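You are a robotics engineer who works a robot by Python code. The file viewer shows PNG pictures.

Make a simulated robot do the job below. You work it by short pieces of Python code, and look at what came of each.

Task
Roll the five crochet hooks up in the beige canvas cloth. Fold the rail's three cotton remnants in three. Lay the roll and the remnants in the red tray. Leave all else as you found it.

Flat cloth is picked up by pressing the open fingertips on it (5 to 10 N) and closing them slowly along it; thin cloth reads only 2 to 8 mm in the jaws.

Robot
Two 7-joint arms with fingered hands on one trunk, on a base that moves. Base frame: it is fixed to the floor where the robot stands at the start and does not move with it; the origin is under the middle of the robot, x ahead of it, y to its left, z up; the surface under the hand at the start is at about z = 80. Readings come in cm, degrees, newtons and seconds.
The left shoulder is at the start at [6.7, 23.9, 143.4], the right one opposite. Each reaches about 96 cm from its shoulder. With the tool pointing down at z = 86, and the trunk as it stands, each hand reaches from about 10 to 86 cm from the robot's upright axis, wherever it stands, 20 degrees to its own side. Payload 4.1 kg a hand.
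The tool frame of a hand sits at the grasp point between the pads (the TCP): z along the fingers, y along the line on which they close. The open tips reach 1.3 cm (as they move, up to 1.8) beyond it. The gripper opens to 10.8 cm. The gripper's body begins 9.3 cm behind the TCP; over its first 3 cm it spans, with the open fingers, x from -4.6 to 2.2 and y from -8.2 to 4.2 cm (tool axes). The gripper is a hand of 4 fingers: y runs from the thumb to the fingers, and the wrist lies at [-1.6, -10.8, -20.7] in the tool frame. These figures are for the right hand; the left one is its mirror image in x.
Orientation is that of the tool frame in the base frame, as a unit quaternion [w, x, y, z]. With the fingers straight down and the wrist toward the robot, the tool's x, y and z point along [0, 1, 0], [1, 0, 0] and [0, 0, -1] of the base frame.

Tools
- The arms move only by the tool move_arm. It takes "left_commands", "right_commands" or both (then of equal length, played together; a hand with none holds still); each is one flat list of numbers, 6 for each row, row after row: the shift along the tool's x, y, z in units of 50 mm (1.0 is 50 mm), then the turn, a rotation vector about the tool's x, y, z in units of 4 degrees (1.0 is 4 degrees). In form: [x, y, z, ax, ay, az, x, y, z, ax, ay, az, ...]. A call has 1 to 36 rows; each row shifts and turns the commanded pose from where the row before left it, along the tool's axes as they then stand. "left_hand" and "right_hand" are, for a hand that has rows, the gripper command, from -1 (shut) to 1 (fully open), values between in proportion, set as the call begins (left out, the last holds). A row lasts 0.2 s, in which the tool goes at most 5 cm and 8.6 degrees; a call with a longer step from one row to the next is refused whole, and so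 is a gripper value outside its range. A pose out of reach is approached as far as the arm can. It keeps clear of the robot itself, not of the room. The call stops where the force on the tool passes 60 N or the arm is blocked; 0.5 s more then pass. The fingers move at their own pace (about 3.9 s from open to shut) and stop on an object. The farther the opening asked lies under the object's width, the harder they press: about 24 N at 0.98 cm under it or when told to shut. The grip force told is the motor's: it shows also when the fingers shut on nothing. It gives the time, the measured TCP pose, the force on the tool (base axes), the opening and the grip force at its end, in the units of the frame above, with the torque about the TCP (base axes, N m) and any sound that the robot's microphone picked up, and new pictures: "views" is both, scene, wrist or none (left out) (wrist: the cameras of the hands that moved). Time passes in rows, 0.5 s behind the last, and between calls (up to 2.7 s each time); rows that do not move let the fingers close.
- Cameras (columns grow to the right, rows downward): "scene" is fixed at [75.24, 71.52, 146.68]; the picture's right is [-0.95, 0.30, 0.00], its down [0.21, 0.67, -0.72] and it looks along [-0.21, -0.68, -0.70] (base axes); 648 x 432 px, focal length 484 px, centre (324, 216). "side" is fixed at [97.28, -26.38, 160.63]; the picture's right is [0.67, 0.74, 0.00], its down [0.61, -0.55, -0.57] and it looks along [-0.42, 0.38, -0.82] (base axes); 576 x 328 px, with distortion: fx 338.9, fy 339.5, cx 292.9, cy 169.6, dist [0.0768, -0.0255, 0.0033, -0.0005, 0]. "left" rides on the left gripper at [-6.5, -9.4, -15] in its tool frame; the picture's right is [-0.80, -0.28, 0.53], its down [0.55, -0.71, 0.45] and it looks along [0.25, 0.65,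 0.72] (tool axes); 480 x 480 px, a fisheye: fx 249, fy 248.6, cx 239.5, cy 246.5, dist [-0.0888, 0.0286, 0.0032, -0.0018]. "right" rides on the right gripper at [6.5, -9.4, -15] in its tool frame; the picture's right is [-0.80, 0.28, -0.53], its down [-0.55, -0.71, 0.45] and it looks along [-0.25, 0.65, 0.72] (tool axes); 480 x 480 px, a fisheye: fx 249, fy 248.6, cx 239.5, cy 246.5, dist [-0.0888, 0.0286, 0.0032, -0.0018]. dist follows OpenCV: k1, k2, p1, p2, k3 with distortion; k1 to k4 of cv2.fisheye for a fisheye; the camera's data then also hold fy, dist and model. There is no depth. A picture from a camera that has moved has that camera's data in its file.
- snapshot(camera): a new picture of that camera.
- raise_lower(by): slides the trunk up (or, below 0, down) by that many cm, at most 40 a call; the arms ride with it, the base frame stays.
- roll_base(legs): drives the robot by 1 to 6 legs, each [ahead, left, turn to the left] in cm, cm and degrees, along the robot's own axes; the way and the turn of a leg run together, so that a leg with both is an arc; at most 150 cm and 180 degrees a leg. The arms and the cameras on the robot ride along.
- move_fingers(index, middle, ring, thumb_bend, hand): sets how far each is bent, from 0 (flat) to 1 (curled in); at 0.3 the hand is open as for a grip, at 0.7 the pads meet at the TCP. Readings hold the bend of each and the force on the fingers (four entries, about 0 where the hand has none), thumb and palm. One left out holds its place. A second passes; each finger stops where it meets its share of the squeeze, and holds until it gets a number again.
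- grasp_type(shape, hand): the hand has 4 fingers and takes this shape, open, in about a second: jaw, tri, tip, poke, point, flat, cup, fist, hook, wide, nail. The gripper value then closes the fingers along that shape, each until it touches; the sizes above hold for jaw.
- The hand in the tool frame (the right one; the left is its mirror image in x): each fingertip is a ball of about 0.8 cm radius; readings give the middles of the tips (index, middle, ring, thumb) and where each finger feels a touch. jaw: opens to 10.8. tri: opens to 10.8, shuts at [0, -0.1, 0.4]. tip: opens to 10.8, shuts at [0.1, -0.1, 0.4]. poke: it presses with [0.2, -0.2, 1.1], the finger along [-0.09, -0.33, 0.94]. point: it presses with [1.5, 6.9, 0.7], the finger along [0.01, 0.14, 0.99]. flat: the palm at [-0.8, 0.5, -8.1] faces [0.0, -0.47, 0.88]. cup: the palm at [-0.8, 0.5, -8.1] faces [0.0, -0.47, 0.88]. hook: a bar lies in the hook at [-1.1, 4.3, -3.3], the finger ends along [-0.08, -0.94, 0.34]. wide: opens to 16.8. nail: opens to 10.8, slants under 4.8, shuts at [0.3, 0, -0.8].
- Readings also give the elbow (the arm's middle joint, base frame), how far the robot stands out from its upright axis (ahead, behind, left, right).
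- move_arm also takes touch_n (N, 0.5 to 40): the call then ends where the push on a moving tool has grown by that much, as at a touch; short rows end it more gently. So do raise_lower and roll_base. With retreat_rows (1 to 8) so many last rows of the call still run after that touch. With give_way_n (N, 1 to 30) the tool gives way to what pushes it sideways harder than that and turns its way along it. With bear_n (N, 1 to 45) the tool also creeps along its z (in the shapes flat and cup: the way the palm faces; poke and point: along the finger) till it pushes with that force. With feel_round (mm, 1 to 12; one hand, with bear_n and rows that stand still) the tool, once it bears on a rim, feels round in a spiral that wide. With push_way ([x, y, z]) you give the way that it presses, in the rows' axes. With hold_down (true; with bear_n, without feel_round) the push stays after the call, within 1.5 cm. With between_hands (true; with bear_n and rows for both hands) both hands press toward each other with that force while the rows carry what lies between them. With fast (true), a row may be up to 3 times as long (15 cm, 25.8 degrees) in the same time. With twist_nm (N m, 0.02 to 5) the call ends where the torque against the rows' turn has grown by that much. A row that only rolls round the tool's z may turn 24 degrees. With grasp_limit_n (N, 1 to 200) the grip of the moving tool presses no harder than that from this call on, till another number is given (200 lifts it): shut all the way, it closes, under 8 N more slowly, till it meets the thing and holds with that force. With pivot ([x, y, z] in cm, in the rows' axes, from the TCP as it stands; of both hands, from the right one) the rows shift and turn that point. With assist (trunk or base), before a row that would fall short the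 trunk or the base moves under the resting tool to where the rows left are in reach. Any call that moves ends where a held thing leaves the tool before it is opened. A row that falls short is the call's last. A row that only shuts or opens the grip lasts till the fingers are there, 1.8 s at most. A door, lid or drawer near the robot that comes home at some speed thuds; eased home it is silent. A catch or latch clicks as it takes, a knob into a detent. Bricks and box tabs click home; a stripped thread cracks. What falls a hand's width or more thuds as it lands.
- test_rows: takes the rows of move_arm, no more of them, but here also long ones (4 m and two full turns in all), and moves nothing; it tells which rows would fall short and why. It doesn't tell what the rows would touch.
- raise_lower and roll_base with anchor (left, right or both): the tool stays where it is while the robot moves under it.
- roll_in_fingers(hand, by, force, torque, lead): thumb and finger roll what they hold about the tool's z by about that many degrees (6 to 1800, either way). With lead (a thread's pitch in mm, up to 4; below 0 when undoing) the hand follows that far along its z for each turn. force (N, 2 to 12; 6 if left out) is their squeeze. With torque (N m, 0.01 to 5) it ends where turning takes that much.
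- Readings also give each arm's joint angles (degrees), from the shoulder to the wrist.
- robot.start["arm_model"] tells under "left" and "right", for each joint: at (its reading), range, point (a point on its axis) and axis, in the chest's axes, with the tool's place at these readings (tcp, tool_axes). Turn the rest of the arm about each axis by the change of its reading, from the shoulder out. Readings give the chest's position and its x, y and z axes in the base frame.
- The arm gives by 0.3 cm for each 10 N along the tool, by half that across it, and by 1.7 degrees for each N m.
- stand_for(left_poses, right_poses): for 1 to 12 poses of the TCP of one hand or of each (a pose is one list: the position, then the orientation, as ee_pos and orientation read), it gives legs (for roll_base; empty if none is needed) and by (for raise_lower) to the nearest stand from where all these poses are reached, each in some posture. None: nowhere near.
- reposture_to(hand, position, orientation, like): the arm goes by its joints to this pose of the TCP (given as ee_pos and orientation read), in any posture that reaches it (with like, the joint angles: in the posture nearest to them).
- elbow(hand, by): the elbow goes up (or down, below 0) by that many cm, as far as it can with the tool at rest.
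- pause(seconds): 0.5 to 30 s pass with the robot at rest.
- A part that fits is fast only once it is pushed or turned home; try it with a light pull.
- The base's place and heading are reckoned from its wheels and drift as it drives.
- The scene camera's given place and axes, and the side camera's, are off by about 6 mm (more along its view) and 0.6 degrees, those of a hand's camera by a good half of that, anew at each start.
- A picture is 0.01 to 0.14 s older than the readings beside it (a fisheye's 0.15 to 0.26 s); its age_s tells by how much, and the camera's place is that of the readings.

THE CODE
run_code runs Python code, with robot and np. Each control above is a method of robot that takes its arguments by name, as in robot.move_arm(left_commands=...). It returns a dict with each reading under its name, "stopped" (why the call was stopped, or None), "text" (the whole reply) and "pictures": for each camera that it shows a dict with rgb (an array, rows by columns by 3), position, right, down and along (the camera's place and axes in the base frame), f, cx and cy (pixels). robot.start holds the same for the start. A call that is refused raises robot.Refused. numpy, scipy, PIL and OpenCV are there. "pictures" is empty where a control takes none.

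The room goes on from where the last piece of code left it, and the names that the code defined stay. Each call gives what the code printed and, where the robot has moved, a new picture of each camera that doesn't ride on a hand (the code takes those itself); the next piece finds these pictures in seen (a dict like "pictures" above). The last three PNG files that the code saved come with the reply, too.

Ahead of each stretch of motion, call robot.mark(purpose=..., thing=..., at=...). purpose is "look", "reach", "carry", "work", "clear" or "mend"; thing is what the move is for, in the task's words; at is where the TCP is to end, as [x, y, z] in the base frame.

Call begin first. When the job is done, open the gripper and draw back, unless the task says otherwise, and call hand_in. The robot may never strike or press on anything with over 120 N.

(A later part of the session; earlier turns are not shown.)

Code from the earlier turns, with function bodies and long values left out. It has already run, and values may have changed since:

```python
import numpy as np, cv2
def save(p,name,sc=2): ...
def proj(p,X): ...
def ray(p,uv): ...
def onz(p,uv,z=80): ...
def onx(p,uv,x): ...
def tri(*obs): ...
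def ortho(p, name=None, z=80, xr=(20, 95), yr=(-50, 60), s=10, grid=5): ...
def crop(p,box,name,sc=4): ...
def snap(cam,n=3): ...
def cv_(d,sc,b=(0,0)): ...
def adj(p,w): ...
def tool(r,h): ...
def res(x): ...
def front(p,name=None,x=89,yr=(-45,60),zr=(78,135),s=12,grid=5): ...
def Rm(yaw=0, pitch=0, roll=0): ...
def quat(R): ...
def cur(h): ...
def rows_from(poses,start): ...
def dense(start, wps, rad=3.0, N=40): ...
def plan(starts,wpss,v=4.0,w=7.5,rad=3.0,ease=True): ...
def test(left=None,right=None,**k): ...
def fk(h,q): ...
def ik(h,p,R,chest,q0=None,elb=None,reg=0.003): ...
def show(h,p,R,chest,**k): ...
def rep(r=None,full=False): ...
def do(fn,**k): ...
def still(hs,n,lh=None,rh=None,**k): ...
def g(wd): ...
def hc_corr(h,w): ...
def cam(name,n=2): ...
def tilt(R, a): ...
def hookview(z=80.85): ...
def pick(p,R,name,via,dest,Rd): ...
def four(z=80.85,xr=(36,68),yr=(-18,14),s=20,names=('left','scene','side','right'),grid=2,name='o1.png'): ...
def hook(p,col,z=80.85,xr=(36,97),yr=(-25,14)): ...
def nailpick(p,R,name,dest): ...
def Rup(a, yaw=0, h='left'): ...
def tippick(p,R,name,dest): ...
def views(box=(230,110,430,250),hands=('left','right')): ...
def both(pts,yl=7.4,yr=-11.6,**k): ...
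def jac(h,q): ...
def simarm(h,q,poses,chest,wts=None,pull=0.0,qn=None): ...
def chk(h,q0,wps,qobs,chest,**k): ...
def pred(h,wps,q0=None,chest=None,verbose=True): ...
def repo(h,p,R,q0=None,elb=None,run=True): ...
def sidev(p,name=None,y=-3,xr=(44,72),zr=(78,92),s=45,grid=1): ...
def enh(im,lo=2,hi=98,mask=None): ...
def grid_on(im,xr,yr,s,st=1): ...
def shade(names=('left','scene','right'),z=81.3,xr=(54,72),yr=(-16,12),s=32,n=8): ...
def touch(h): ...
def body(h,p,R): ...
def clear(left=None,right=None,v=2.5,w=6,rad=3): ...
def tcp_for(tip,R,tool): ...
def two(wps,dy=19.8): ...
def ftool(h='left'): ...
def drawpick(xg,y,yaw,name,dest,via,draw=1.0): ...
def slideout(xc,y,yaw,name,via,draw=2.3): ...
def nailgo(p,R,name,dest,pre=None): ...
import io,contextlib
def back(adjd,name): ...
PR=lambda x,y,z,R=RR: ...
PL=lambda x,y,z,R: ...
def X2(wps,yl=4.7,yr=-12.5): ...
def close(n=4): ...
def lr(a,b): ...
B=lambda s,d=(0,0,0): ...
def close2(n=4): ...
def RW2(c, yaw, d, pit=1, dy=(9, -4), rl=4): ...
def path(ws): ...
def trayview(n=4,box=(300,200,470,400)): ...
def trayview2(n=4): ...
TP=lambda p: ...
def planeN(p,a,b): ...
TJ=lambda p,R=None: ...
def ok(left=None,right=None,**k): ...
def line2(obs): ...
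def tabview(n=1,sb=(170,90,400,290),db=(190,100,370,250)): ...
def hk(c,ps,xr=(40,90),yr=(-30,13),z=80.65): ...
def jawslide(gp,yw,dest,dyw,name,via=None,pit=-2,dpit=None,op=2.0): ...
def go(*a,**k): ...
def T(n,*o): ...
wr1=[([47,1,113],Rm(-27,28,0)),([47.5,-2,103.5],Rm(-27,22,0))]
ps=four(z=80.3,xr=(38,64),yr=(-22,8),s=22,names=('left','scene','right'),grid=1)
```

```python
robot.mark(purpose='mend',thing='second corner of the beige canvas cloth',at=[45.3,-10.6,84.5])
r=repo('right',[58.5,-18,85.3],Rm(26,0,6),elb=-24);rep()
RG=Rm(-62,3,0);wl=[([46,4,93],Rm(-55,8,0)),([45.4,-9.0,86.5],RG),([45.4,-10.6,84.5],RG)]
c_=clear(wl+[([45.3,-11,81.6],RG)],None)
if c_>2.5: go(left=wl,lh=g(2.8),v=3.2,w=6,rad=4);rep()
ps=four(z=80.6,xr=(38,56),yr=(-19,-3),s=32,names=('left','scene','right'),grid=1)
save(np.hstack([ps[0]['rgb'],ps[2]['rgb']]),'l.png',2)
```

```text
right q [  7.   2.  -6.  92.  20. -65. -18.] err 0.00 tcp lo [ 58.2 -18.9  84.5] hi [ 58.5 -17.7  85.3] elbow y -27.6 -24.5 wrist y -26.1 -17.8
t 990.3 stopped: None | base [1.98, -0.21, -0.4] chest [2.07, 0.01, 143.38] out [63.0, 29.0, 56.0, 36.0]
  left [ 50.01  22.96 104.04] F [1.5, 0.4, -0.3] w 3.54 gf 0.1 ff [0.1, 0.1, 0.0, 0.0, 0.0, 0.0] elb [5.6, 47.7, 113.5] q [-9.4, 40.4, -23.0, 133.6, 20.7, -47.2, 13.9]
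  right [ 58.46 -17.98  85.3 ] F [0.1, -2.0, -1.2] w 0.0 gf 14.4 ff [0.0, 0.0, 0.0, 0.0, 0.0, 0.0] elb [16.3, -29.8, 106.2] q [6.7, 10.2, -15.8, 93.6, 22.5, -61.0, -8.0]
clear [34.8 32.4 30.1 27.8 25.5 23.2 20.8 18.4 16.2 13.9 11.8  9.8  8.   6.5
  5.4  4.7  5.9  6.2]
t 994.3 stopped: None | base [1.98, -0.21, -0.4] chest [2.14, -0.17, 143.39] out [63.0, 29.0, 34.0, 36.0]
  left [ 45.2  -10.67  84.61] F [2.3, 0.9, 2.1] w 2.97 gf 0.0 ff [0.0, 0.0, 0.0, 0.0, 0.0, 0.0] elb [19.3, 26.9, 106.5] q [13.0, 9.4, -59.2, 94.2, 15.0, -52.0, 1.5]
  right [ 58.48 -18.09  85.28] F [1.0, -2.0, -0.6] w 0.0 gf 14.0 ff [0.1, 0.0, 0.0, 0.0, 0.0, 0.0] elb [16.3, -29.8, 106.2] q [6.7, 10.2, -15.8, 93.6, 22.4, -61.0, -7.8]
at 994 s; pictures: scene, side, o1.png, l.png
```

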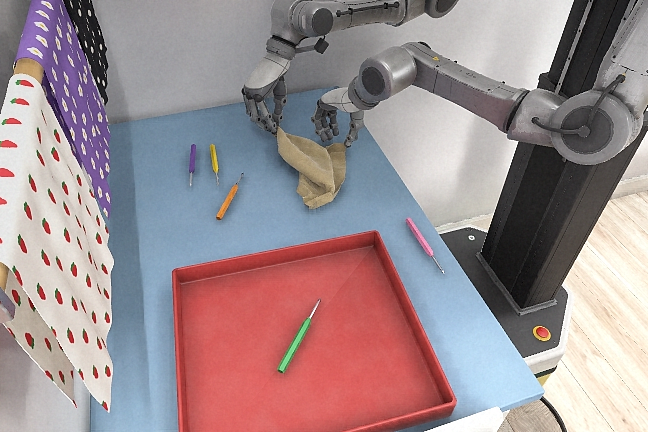

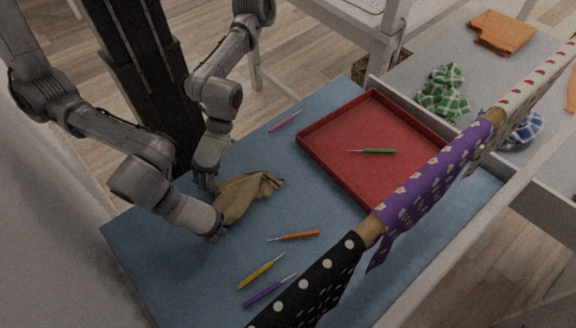

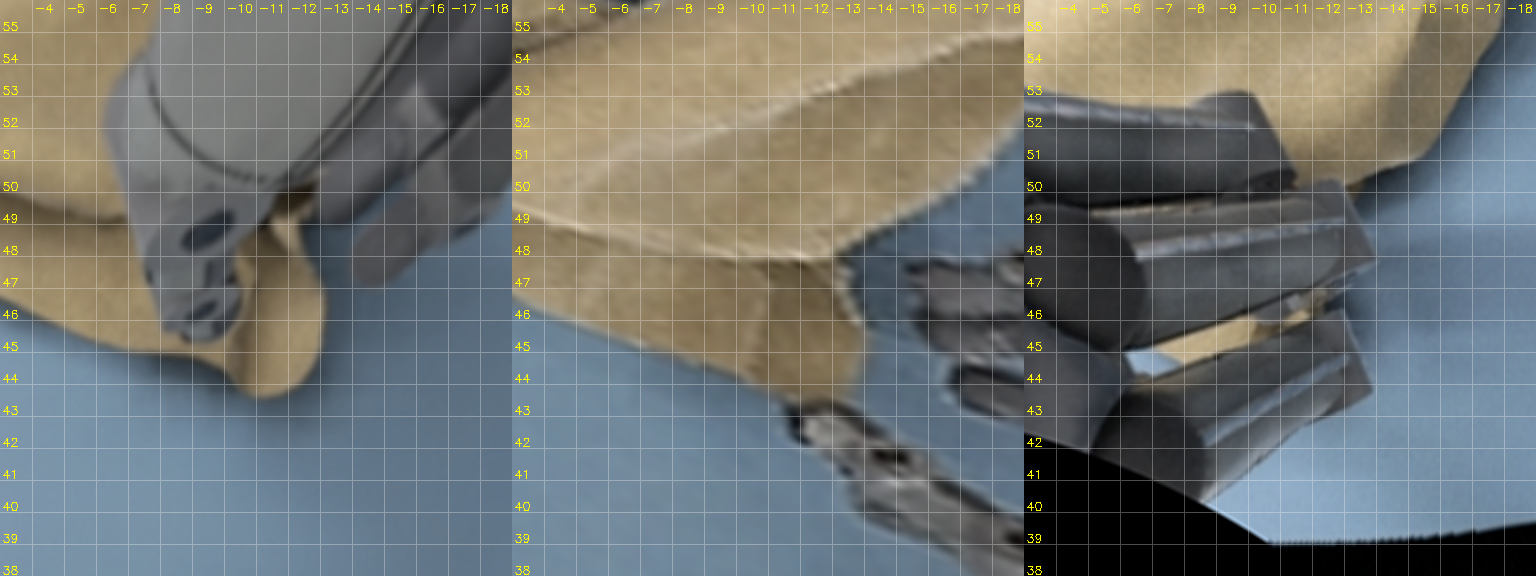

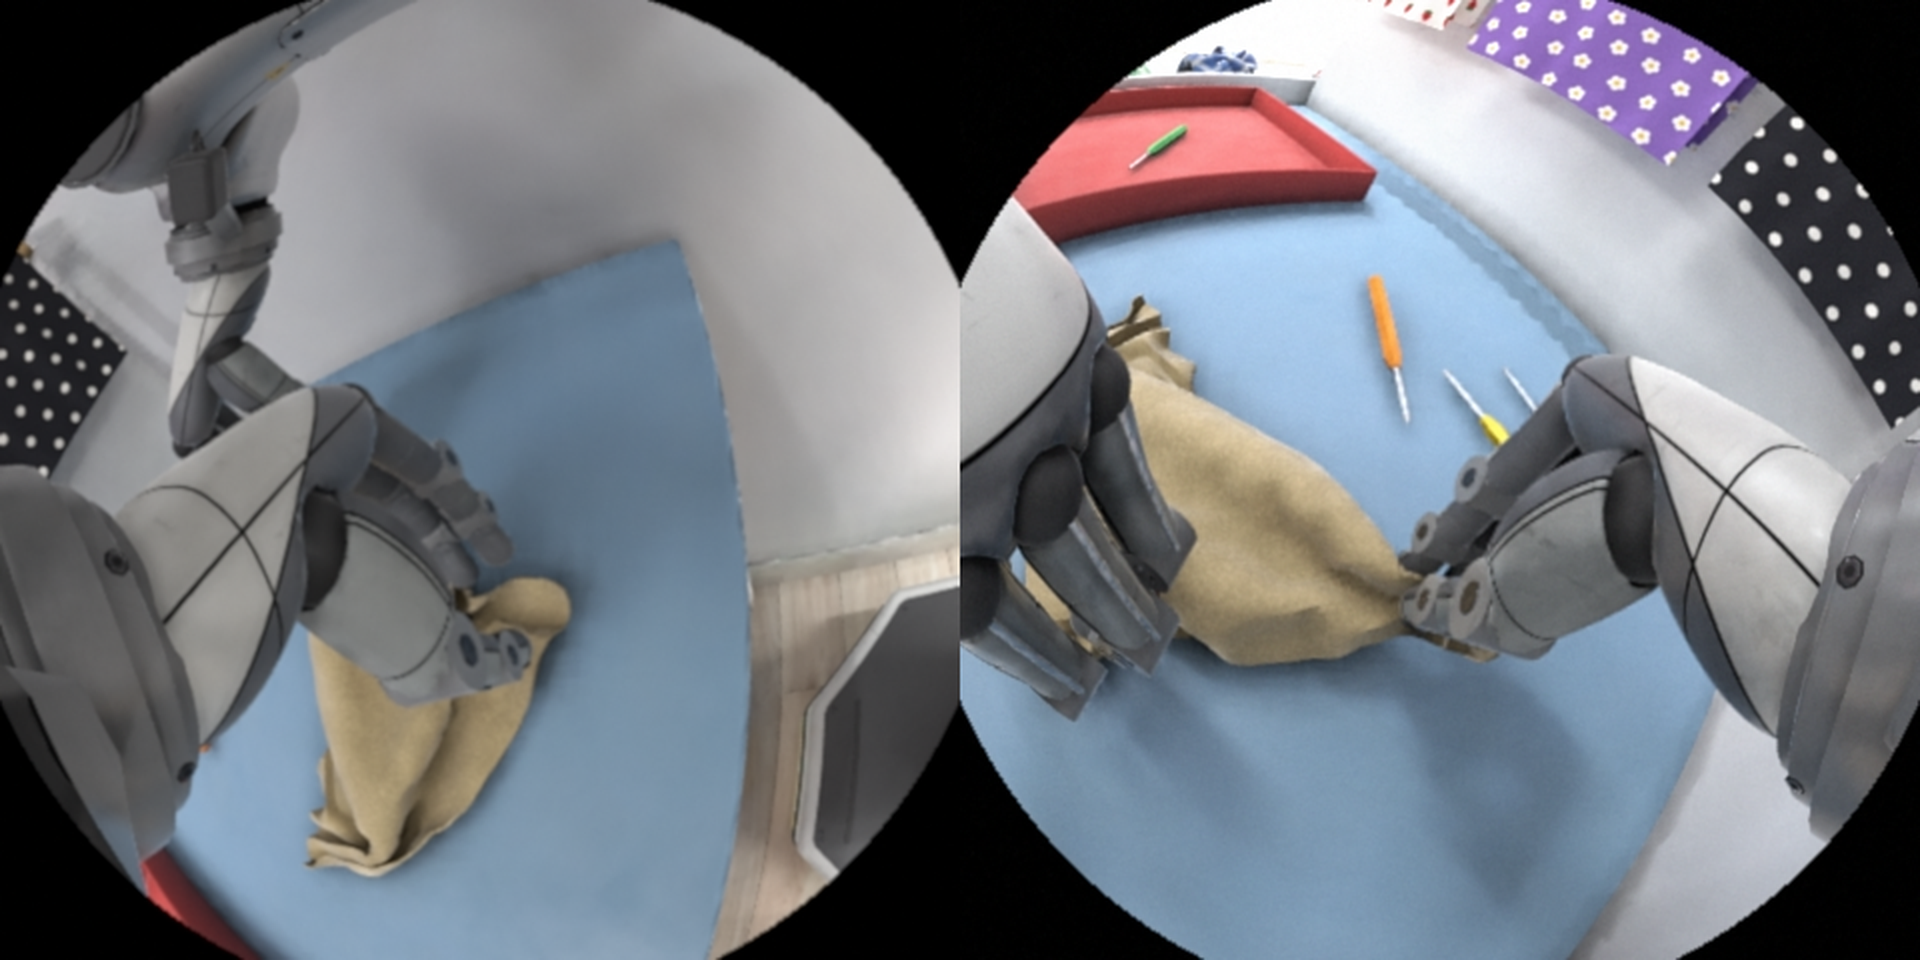

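```python
RG=Rm(-73,2,0);wl=[([45.8,-11.2,83.2],RG),([45.85,-11.3,81.65],RG)]
clear(wl,None)
robot.mark(purpose='mend',thing='second corner of the beige canvas cloth',at=[45.85,-11.3,81.6])
go(left=wl,lh=g(2.6),v=1.0,w=4,rad=0.7)
still(['left'],2,bear_n=5.5)
still(['left'],1,lh=-1,grasp_limit_n=7,bear_n=5.5);rep(full=True)
q,Q=cur('left')
go(left=[(q+[0,0,1.5],Q),(q+[0,2,5],Q)],lh=-1,grasp_limit_n=14,v=0.9,rad=1,ease=False);rep(full=True)
pl,pr,sd,Sx=tabview(2,sb=(240,80,440,280),db=(170,100,350,260))
```

```text
clear [4.9 5.  5.4 5.6]
t 999.2 stopped: None | base [1.98, -0.21, -0.4] chest [2.11, -0.15, 143.38] out [63.0, 29.0, 35.0, 36.0]
  left [ 45.87 -11.28  81.46] F [1.4, 1.8, 4.3] w 0.0 gf 6.5 ff [0.0, 0.0, 0.1, 0.0, 0.0, 0.1] elb [23.8, 27.2, 108.0] q [20.0, 10.6, -63.8, 86.8, 27.6, -46.7, -9.1]
     tips [[45.03, -11.58, 81.14], [46.99, -11.33, 80.97], [48.47, -10.51, 81.49], [45.49, -10.57, 81.02]] tool [[-0.89, 0.04, 0.32], [1.06, 0.35, 0.51], [2.71, 0.01, -0.02], [-0.16, -0.8, 0.41]] [0.71, 0.71, 0.72, 0.7]
  right [ 58.47 -18.07  85.29] F [0.9, -2.0, -0.7] w 0.0 gf 14.5 ff [0.0, 0.0, 0.1, 0.1, 0.0, 0.0] elb [16.3, -29.8, 106.2] q [6.7, 10.2, -15.8, 93.6, 22.4, -61.0, -7.8]
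     tips [[58.33, -17.09, 84.91], [59.01, -18.74, 84.77], [59.73, -20.47, 84.92], [57.55, -18.27, 84.85]] tool [[0.9, 0.3, 0.48], [-0.89, 0.2, 0.43], [-2.73, 0.09, 0.08], [0.17, -0.91, 0.46]] [0.7, 0.71, 0.71, 0.7]
t 1001.1 stopped: None | base [1.98, -0.21, -0.4] chest [2.16, -0.14, 143.38] out [63.0, 29.0, 37.0, 36.0]
  left [45.8  -9.21 86.23] F [0.6, 1.5, 0.0] w 0.0 gf 13.8 ff [0.0, 0.1, 0.0, 0.1, 0.0, 0.0] elb [24.1, 30.1, 108.5] q [20.1, 15.1, -62.2, 97.7, 28.1, -53.6, -6.4]
     tips [[44.87, -9.65, 85.91], [46.83, -9.23, 85.75], [48.4, -8.44, 86.25], [45.49, -8.64, 85.95]] tool [[-1.02, 0.14, 0.32], [0.98, 0.3, 0.49], [2.71, 0.01, -0.02], [-0.13, -0.64, 0.26]] [0.71, 0.71, 0.72, 0.7]
  right [ 58.47 -18.11  85.39] F [0.3, -1.8, -1.1] w 0.0 gf 13.8 ff [0.0, 0.1, 0.0, 0.0, 0.0, 0.1] elb [16.3, -29.8, 106.2] q [6.7, 10.2, -15.8, 93.9, 22.4, -61.2, -7.8]
     tips [[58.33, -17.13, 85.01], [59.01, -18.78, 84.87], [59.73, -20.51, 85.02], [57.55, -18.31, 84.95]] tool [[0.9, 0.3, 0.48], [-0.89, 0.2, 0.43], [-2.73, 0.09, 0.08], [0.17, -0.91, 0.46]] [0.7, 0.71, 0.71, 0.7]
at 1002 s; pictures: scene, side, l.png, c2.png, c1.png
```

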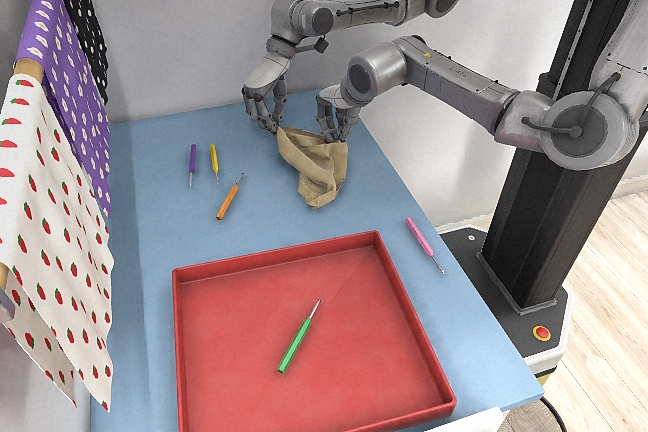

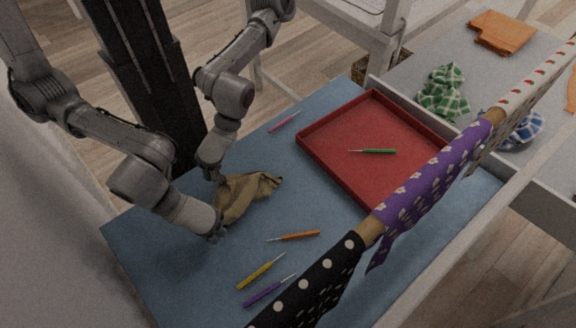

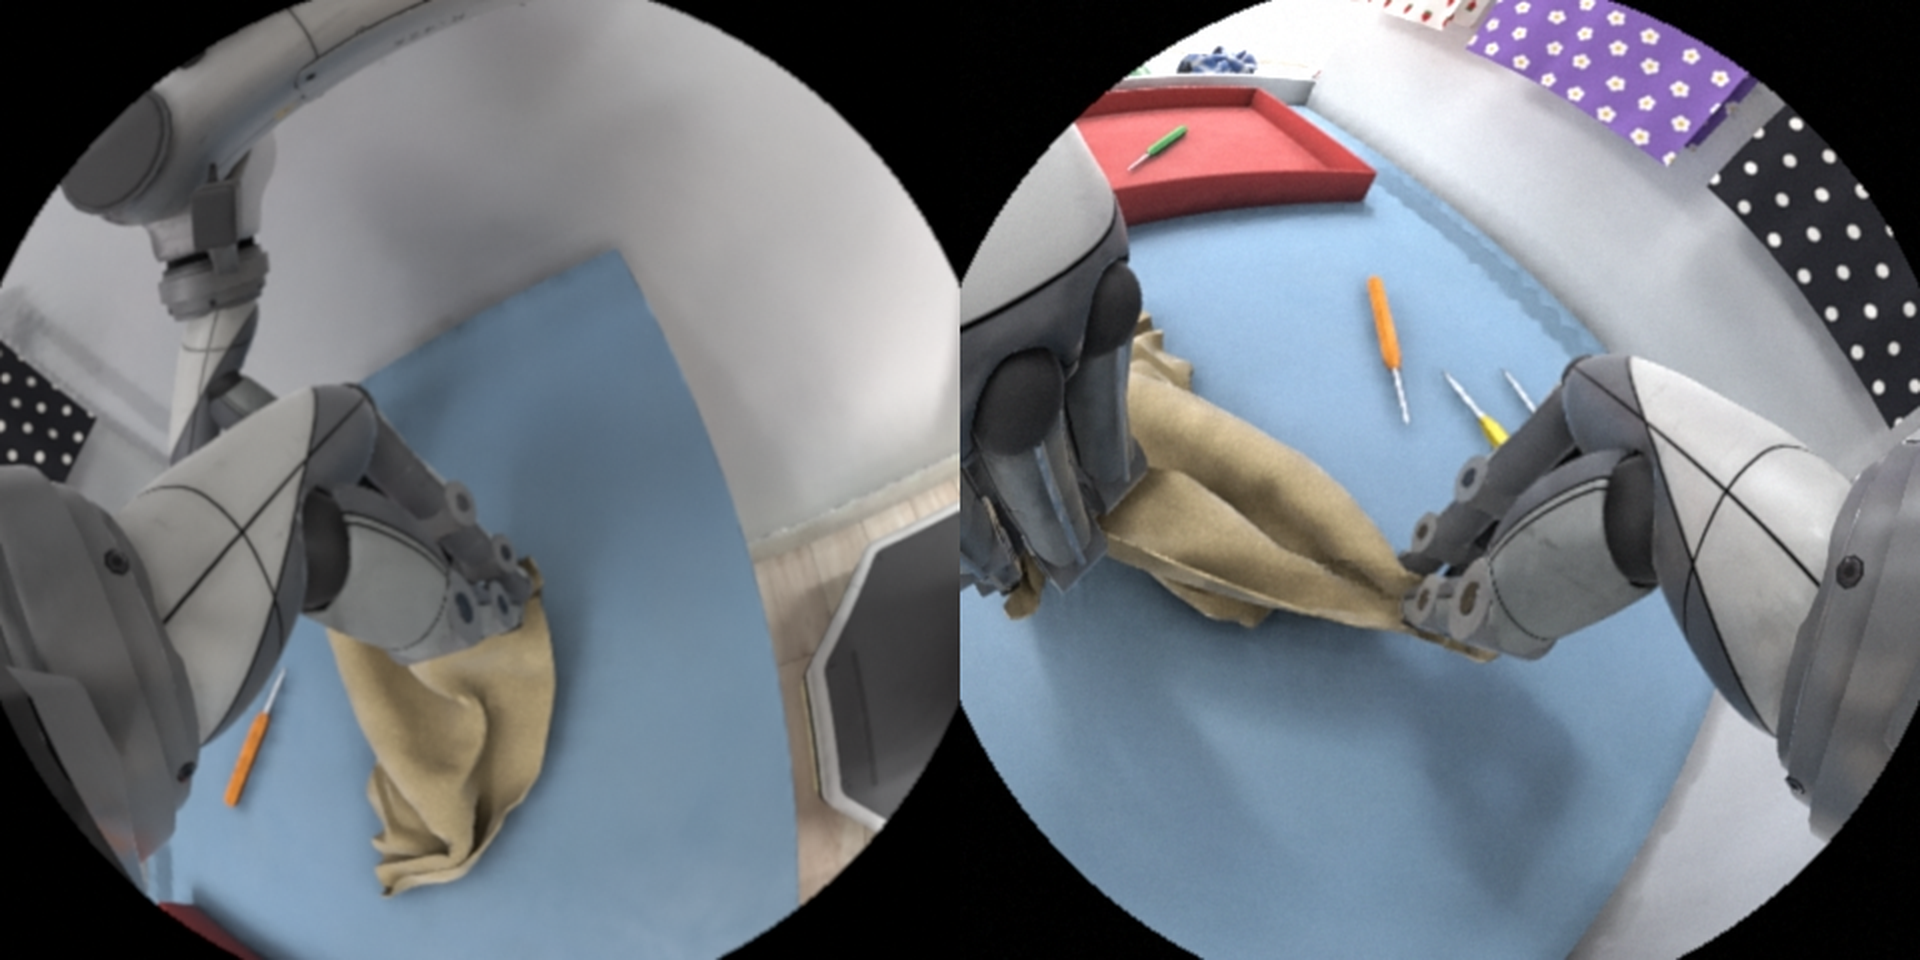

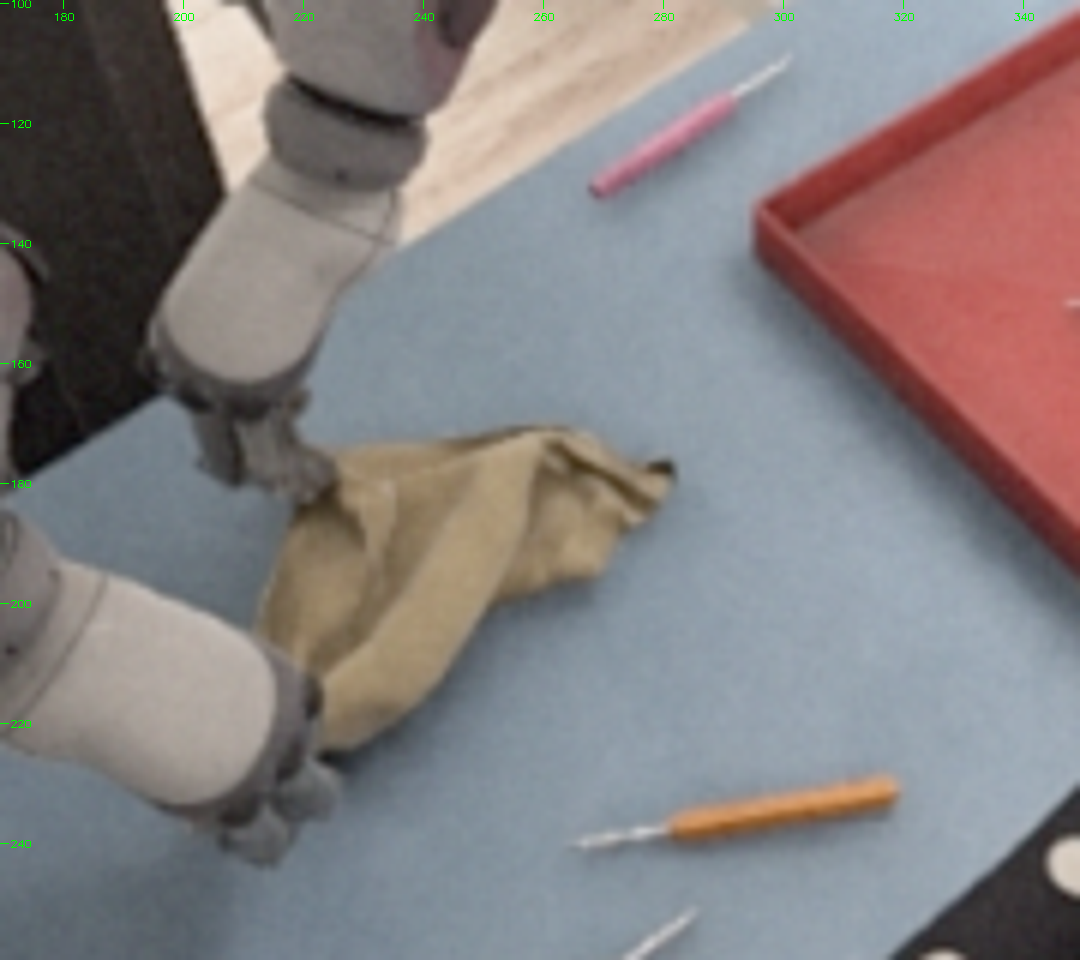

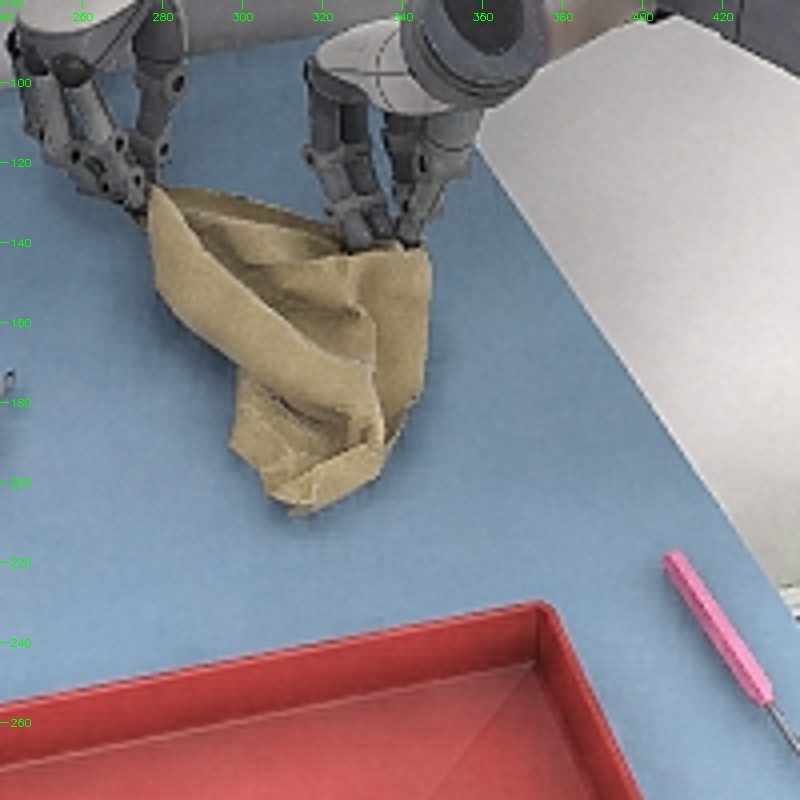

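```python
wl=[([46,0,92],Rm(-66,5,0)),([45,7,101],Rm(-60,8,0)),([44,8.5,107.5],Rm(-55,10,0))]
wr=[([55,-15,92],Rm(15,6,4)),([48.5,-11.3,101],Rm(6,12,2)),([44,-10.3,107.5],Rm(2,15,0))]
clear(wl,wr);pred('right',wr);pred('left',wl);print(test(wl,wr)['text'][:100])
print([np.linalg.norm(np.array(a[0])-b[0]).round(1) for a,b in zip(wl,wr)])
robot.mark(purpose='mend',thing='beige canvas cloth',at=[44,8.5,107.5])
go(left=wl,right=wr,v=1.7,w=4,rad=4,hold=2);rep()
pl,pr,sd,Sx=tabview(1,sb=(280,20,480,260),db=(150,40,330,200))
```

```text
clear [ 5.   5.8  6.8  7.7  8.5  9.2  9.8 10.5 11.2 11.7 12.1 12.3 12.6 12.7]
right q [-20. -13. -37. 136. -33. -73.   8.] elbow [ -0.6 -13.3 107.7] elbow y range -29.1 -13.3 zmin 105.0 wrist y -25.3 -12.5 zmin 107.0
left q [ 10.  39. -42. 142.  29. -69.  12.] elbow [ 17.7  46.1 113.4] elbow y range 31.2 46.1 zmin 108.6 wrist y 3.6 21.1 zmin 107.3
every row is in reach
left fingertips at the last pose, as now bent (base frame): [[43.3, 7.7, 107.1
[np.float64(17.5), np.float64(18.6), np.float64(18.8)]
t 1007.2 stopped: None | base [1.98, -0.21, -0.4] chest [2.02, -0.01, 143.37] out [48.0, 29.0, 54.0, 38.0]
  left [ 43.98   8.37 107.55] F [2.9, 1.2, -1.5] w 0.0 gf 3.7 ff [0.1, 0.0, 0.0, 0.0, 0.1, 0.0] elb [17.9, 46.0, 113.3] q [10.0, 39.1, -42.6, 142.8, 28.6, -69.5, 12.7]
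  right [ 43.92 -10.19 107.57] F [0.9, -1.5, -2.1] w 0.0 gf 14.0 ff [0.0, 0.1, 0.0, 0.0, 0.0, 0.0] elb [6.8, -30.0, 105.5] q [-5.6, 12.5, -49.2, 137.5, -31.7, -85.1, 38.5]
at 1008 s; pictures: scene, side, l.png, c2.png, c1.png
```

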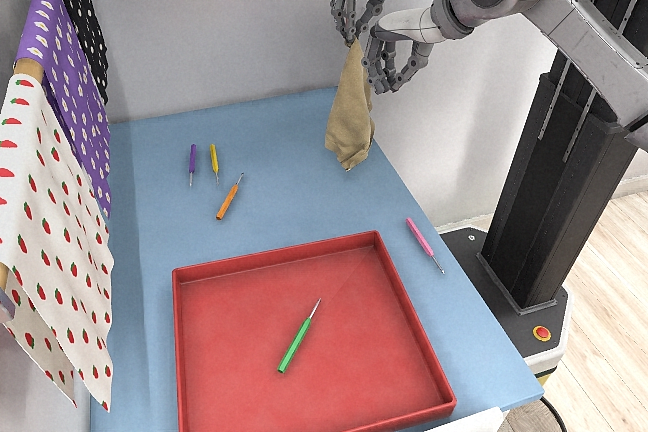

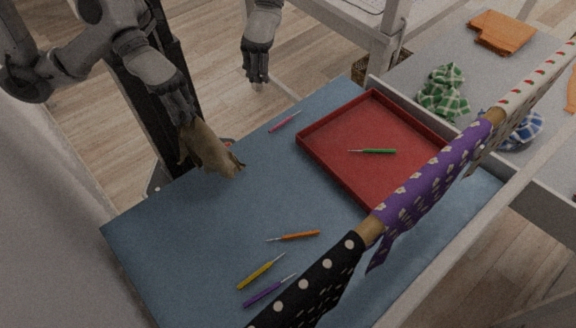

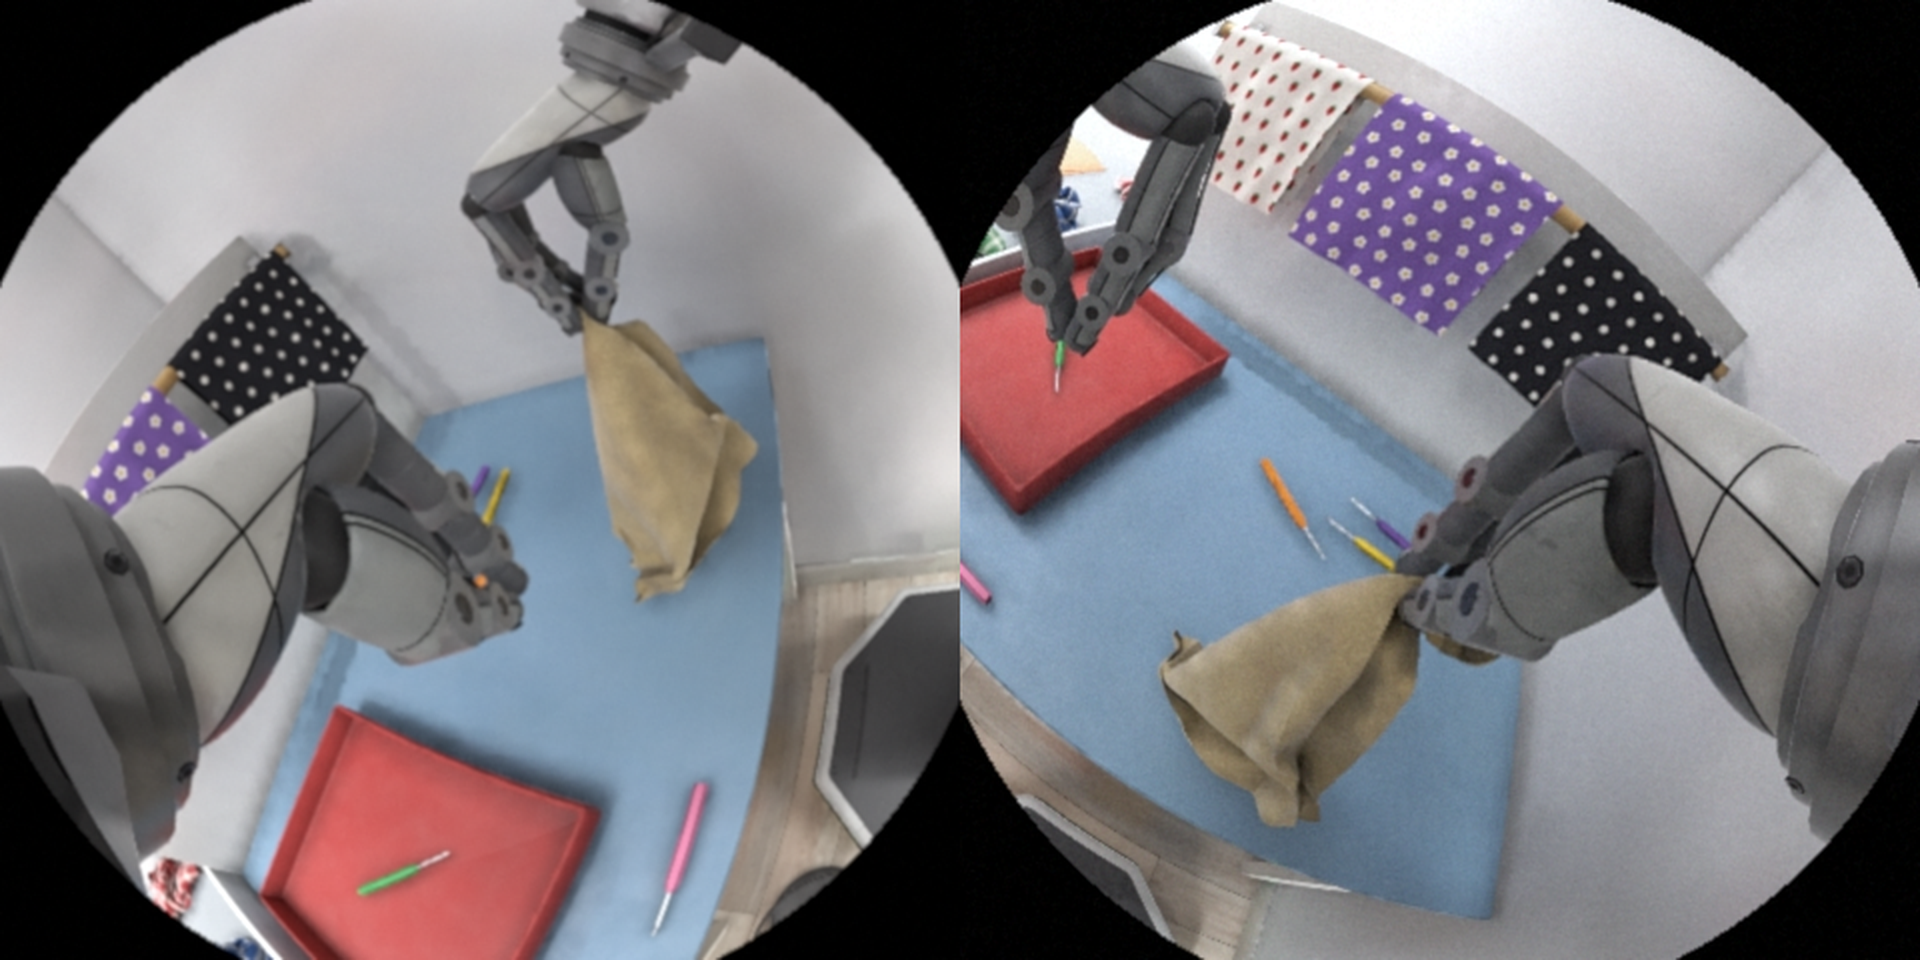

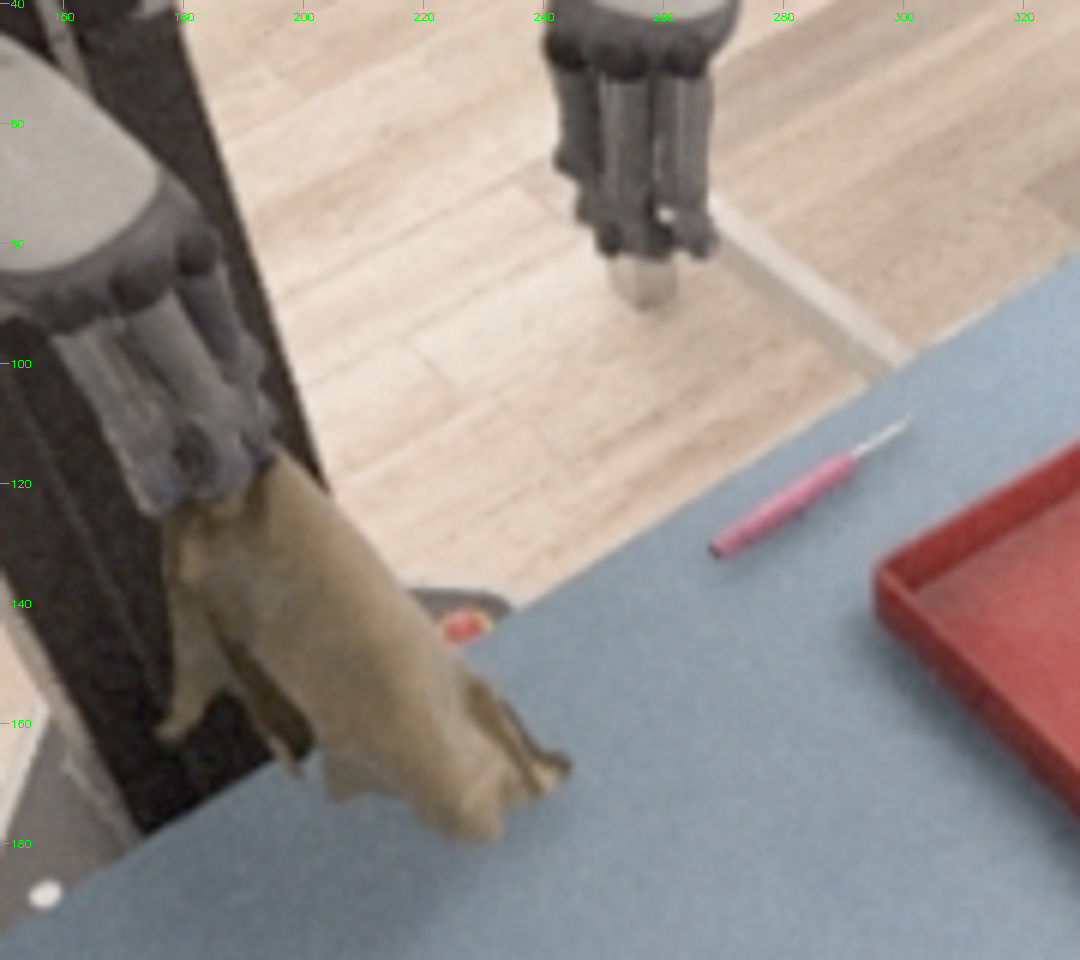

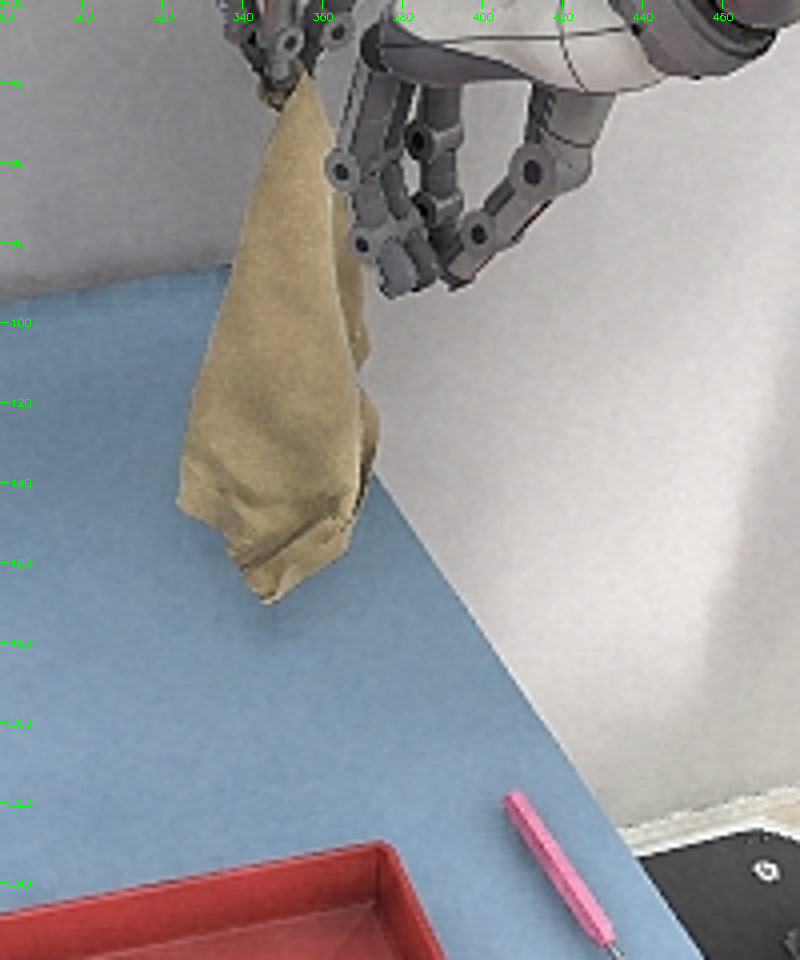

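```python
robot.mark(purpose='mend',thing='beige canvas cloth',at=[58.5,-15,85.3])
wr1=[([45.5,-3,108.5],Rm(-20,20,0)),([47,1,106.5],Rm(-28,22,0)),([47.8,0,103],Rm(-28,22,0))]
wl1=[([45,15,105],Rm(-55,10,0)),([46,19,102],Rm(-58,8,0)),([46,19,99],Rm(-60,8,0))]
clear(wl1,wr1);pred('right',wr1);print(test(wl1,wr1)['text'][:200])
go(left=wl1,right=wr1,lh=g(3.0),v=1.3,w=3,rad=4);rep()
r=repo('right',[58.5,-15.5,85.3],Rm(12,1,5),elb=-22);rep()
ps=four(z=80.3,xr=(38,64),yr=(-20,10),s=22,names=('left','scene','right'),grid=1)
save(np.hstack([ps[0]['rgb'],ps[2]['rgb']]),'l.png',2)
```

```text
clear [12.3 11.   9.6  8.4  7.3  6.4  6.3  6.4]
right q [ -2. -10. -54. 101. -65. -90.  70.] elbow [  9.5 -15.1 106. ] elbow y range -28.4 -14.0 zmin 105.0 wrist y -10.9 7.2 zmin 118.1
every row is in reach
left fingertips at the last pose, as now bent (base frame): [[45.4, 18.2, 98.6], [47.0, 19.3, 98.6], [48.5, 20.0, 99.0], [45.6, 19.5, 98.7]]
right fingertips at the last pose, as
t 1011.8 stopped: None | base [1.98, -0.21, -0.4] chest [2.08, 0.15, 143.4] out [50.0, 29.0, 62.0, 30.0]
  left [46.02 19.04 98.92] F [0.6, 0.9, 0.2] w 2.99 gf 0.0 ff [0.0, 0.0, 0.0, 0.0, 0.0, 0.0] elb [14.1, 53.4, 119.4] q [4.5, 53.6, -37.8, 129.9, 48.5, -47.9, -7.6]
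  right [4.7870e+01 2.0000e-02 1.0296e+02] F [2.6, 1.5, 2.9] w 0.0 gf 14.2 ff [0.1, 0.0, 0.0, 0.1, 0.0, 0.0] elb [16.2, -20.4, 105.9] q [9.3, -1.0, -63.0, 102.8, -53.4, -103.5, 77.9]
right q [  4.  -0. -13.  93.   4. -58.   3.] err 0.01 tcp lo [ 47.7 -15.5  85.3] hi [ 58.5   0.2 103.2] elbow y -22.8 -20.1 wrist y -21.1 7.1
t 1014.2 stopped: None | base [1.98, -0.21, -0.4] chest [2.08, 0.07, 143.39] out [62.0, 29.0, 62.0, 30.0]
  left [45.97 19.03 98.96] F [0.7, 1.8, 0.3] w 2.99 gf 0.0 ff [0.0, 0.1, 0.0, 0.0, 0.0, 0.1] elb [14.0, 53.39, 119.5] q [4.4, 53.7, -37.7, 130.0, 48.5, -47.8, -7.6]
  right [ 58.51 -15.51  85.4 ] F [0.7, -0.4, -0.8] w 0.0 gf 13.8 ff [0.1, 0.1, 0.0, 0.1, 0.1, 0.0] elb [14.2, -23.1, 105.4] q [3.7, -0.2, -13.4, 93.2, 3.5, -58.4, 3.2]
at 1015 s; pictures: scene, side, o1.png, l.png
```

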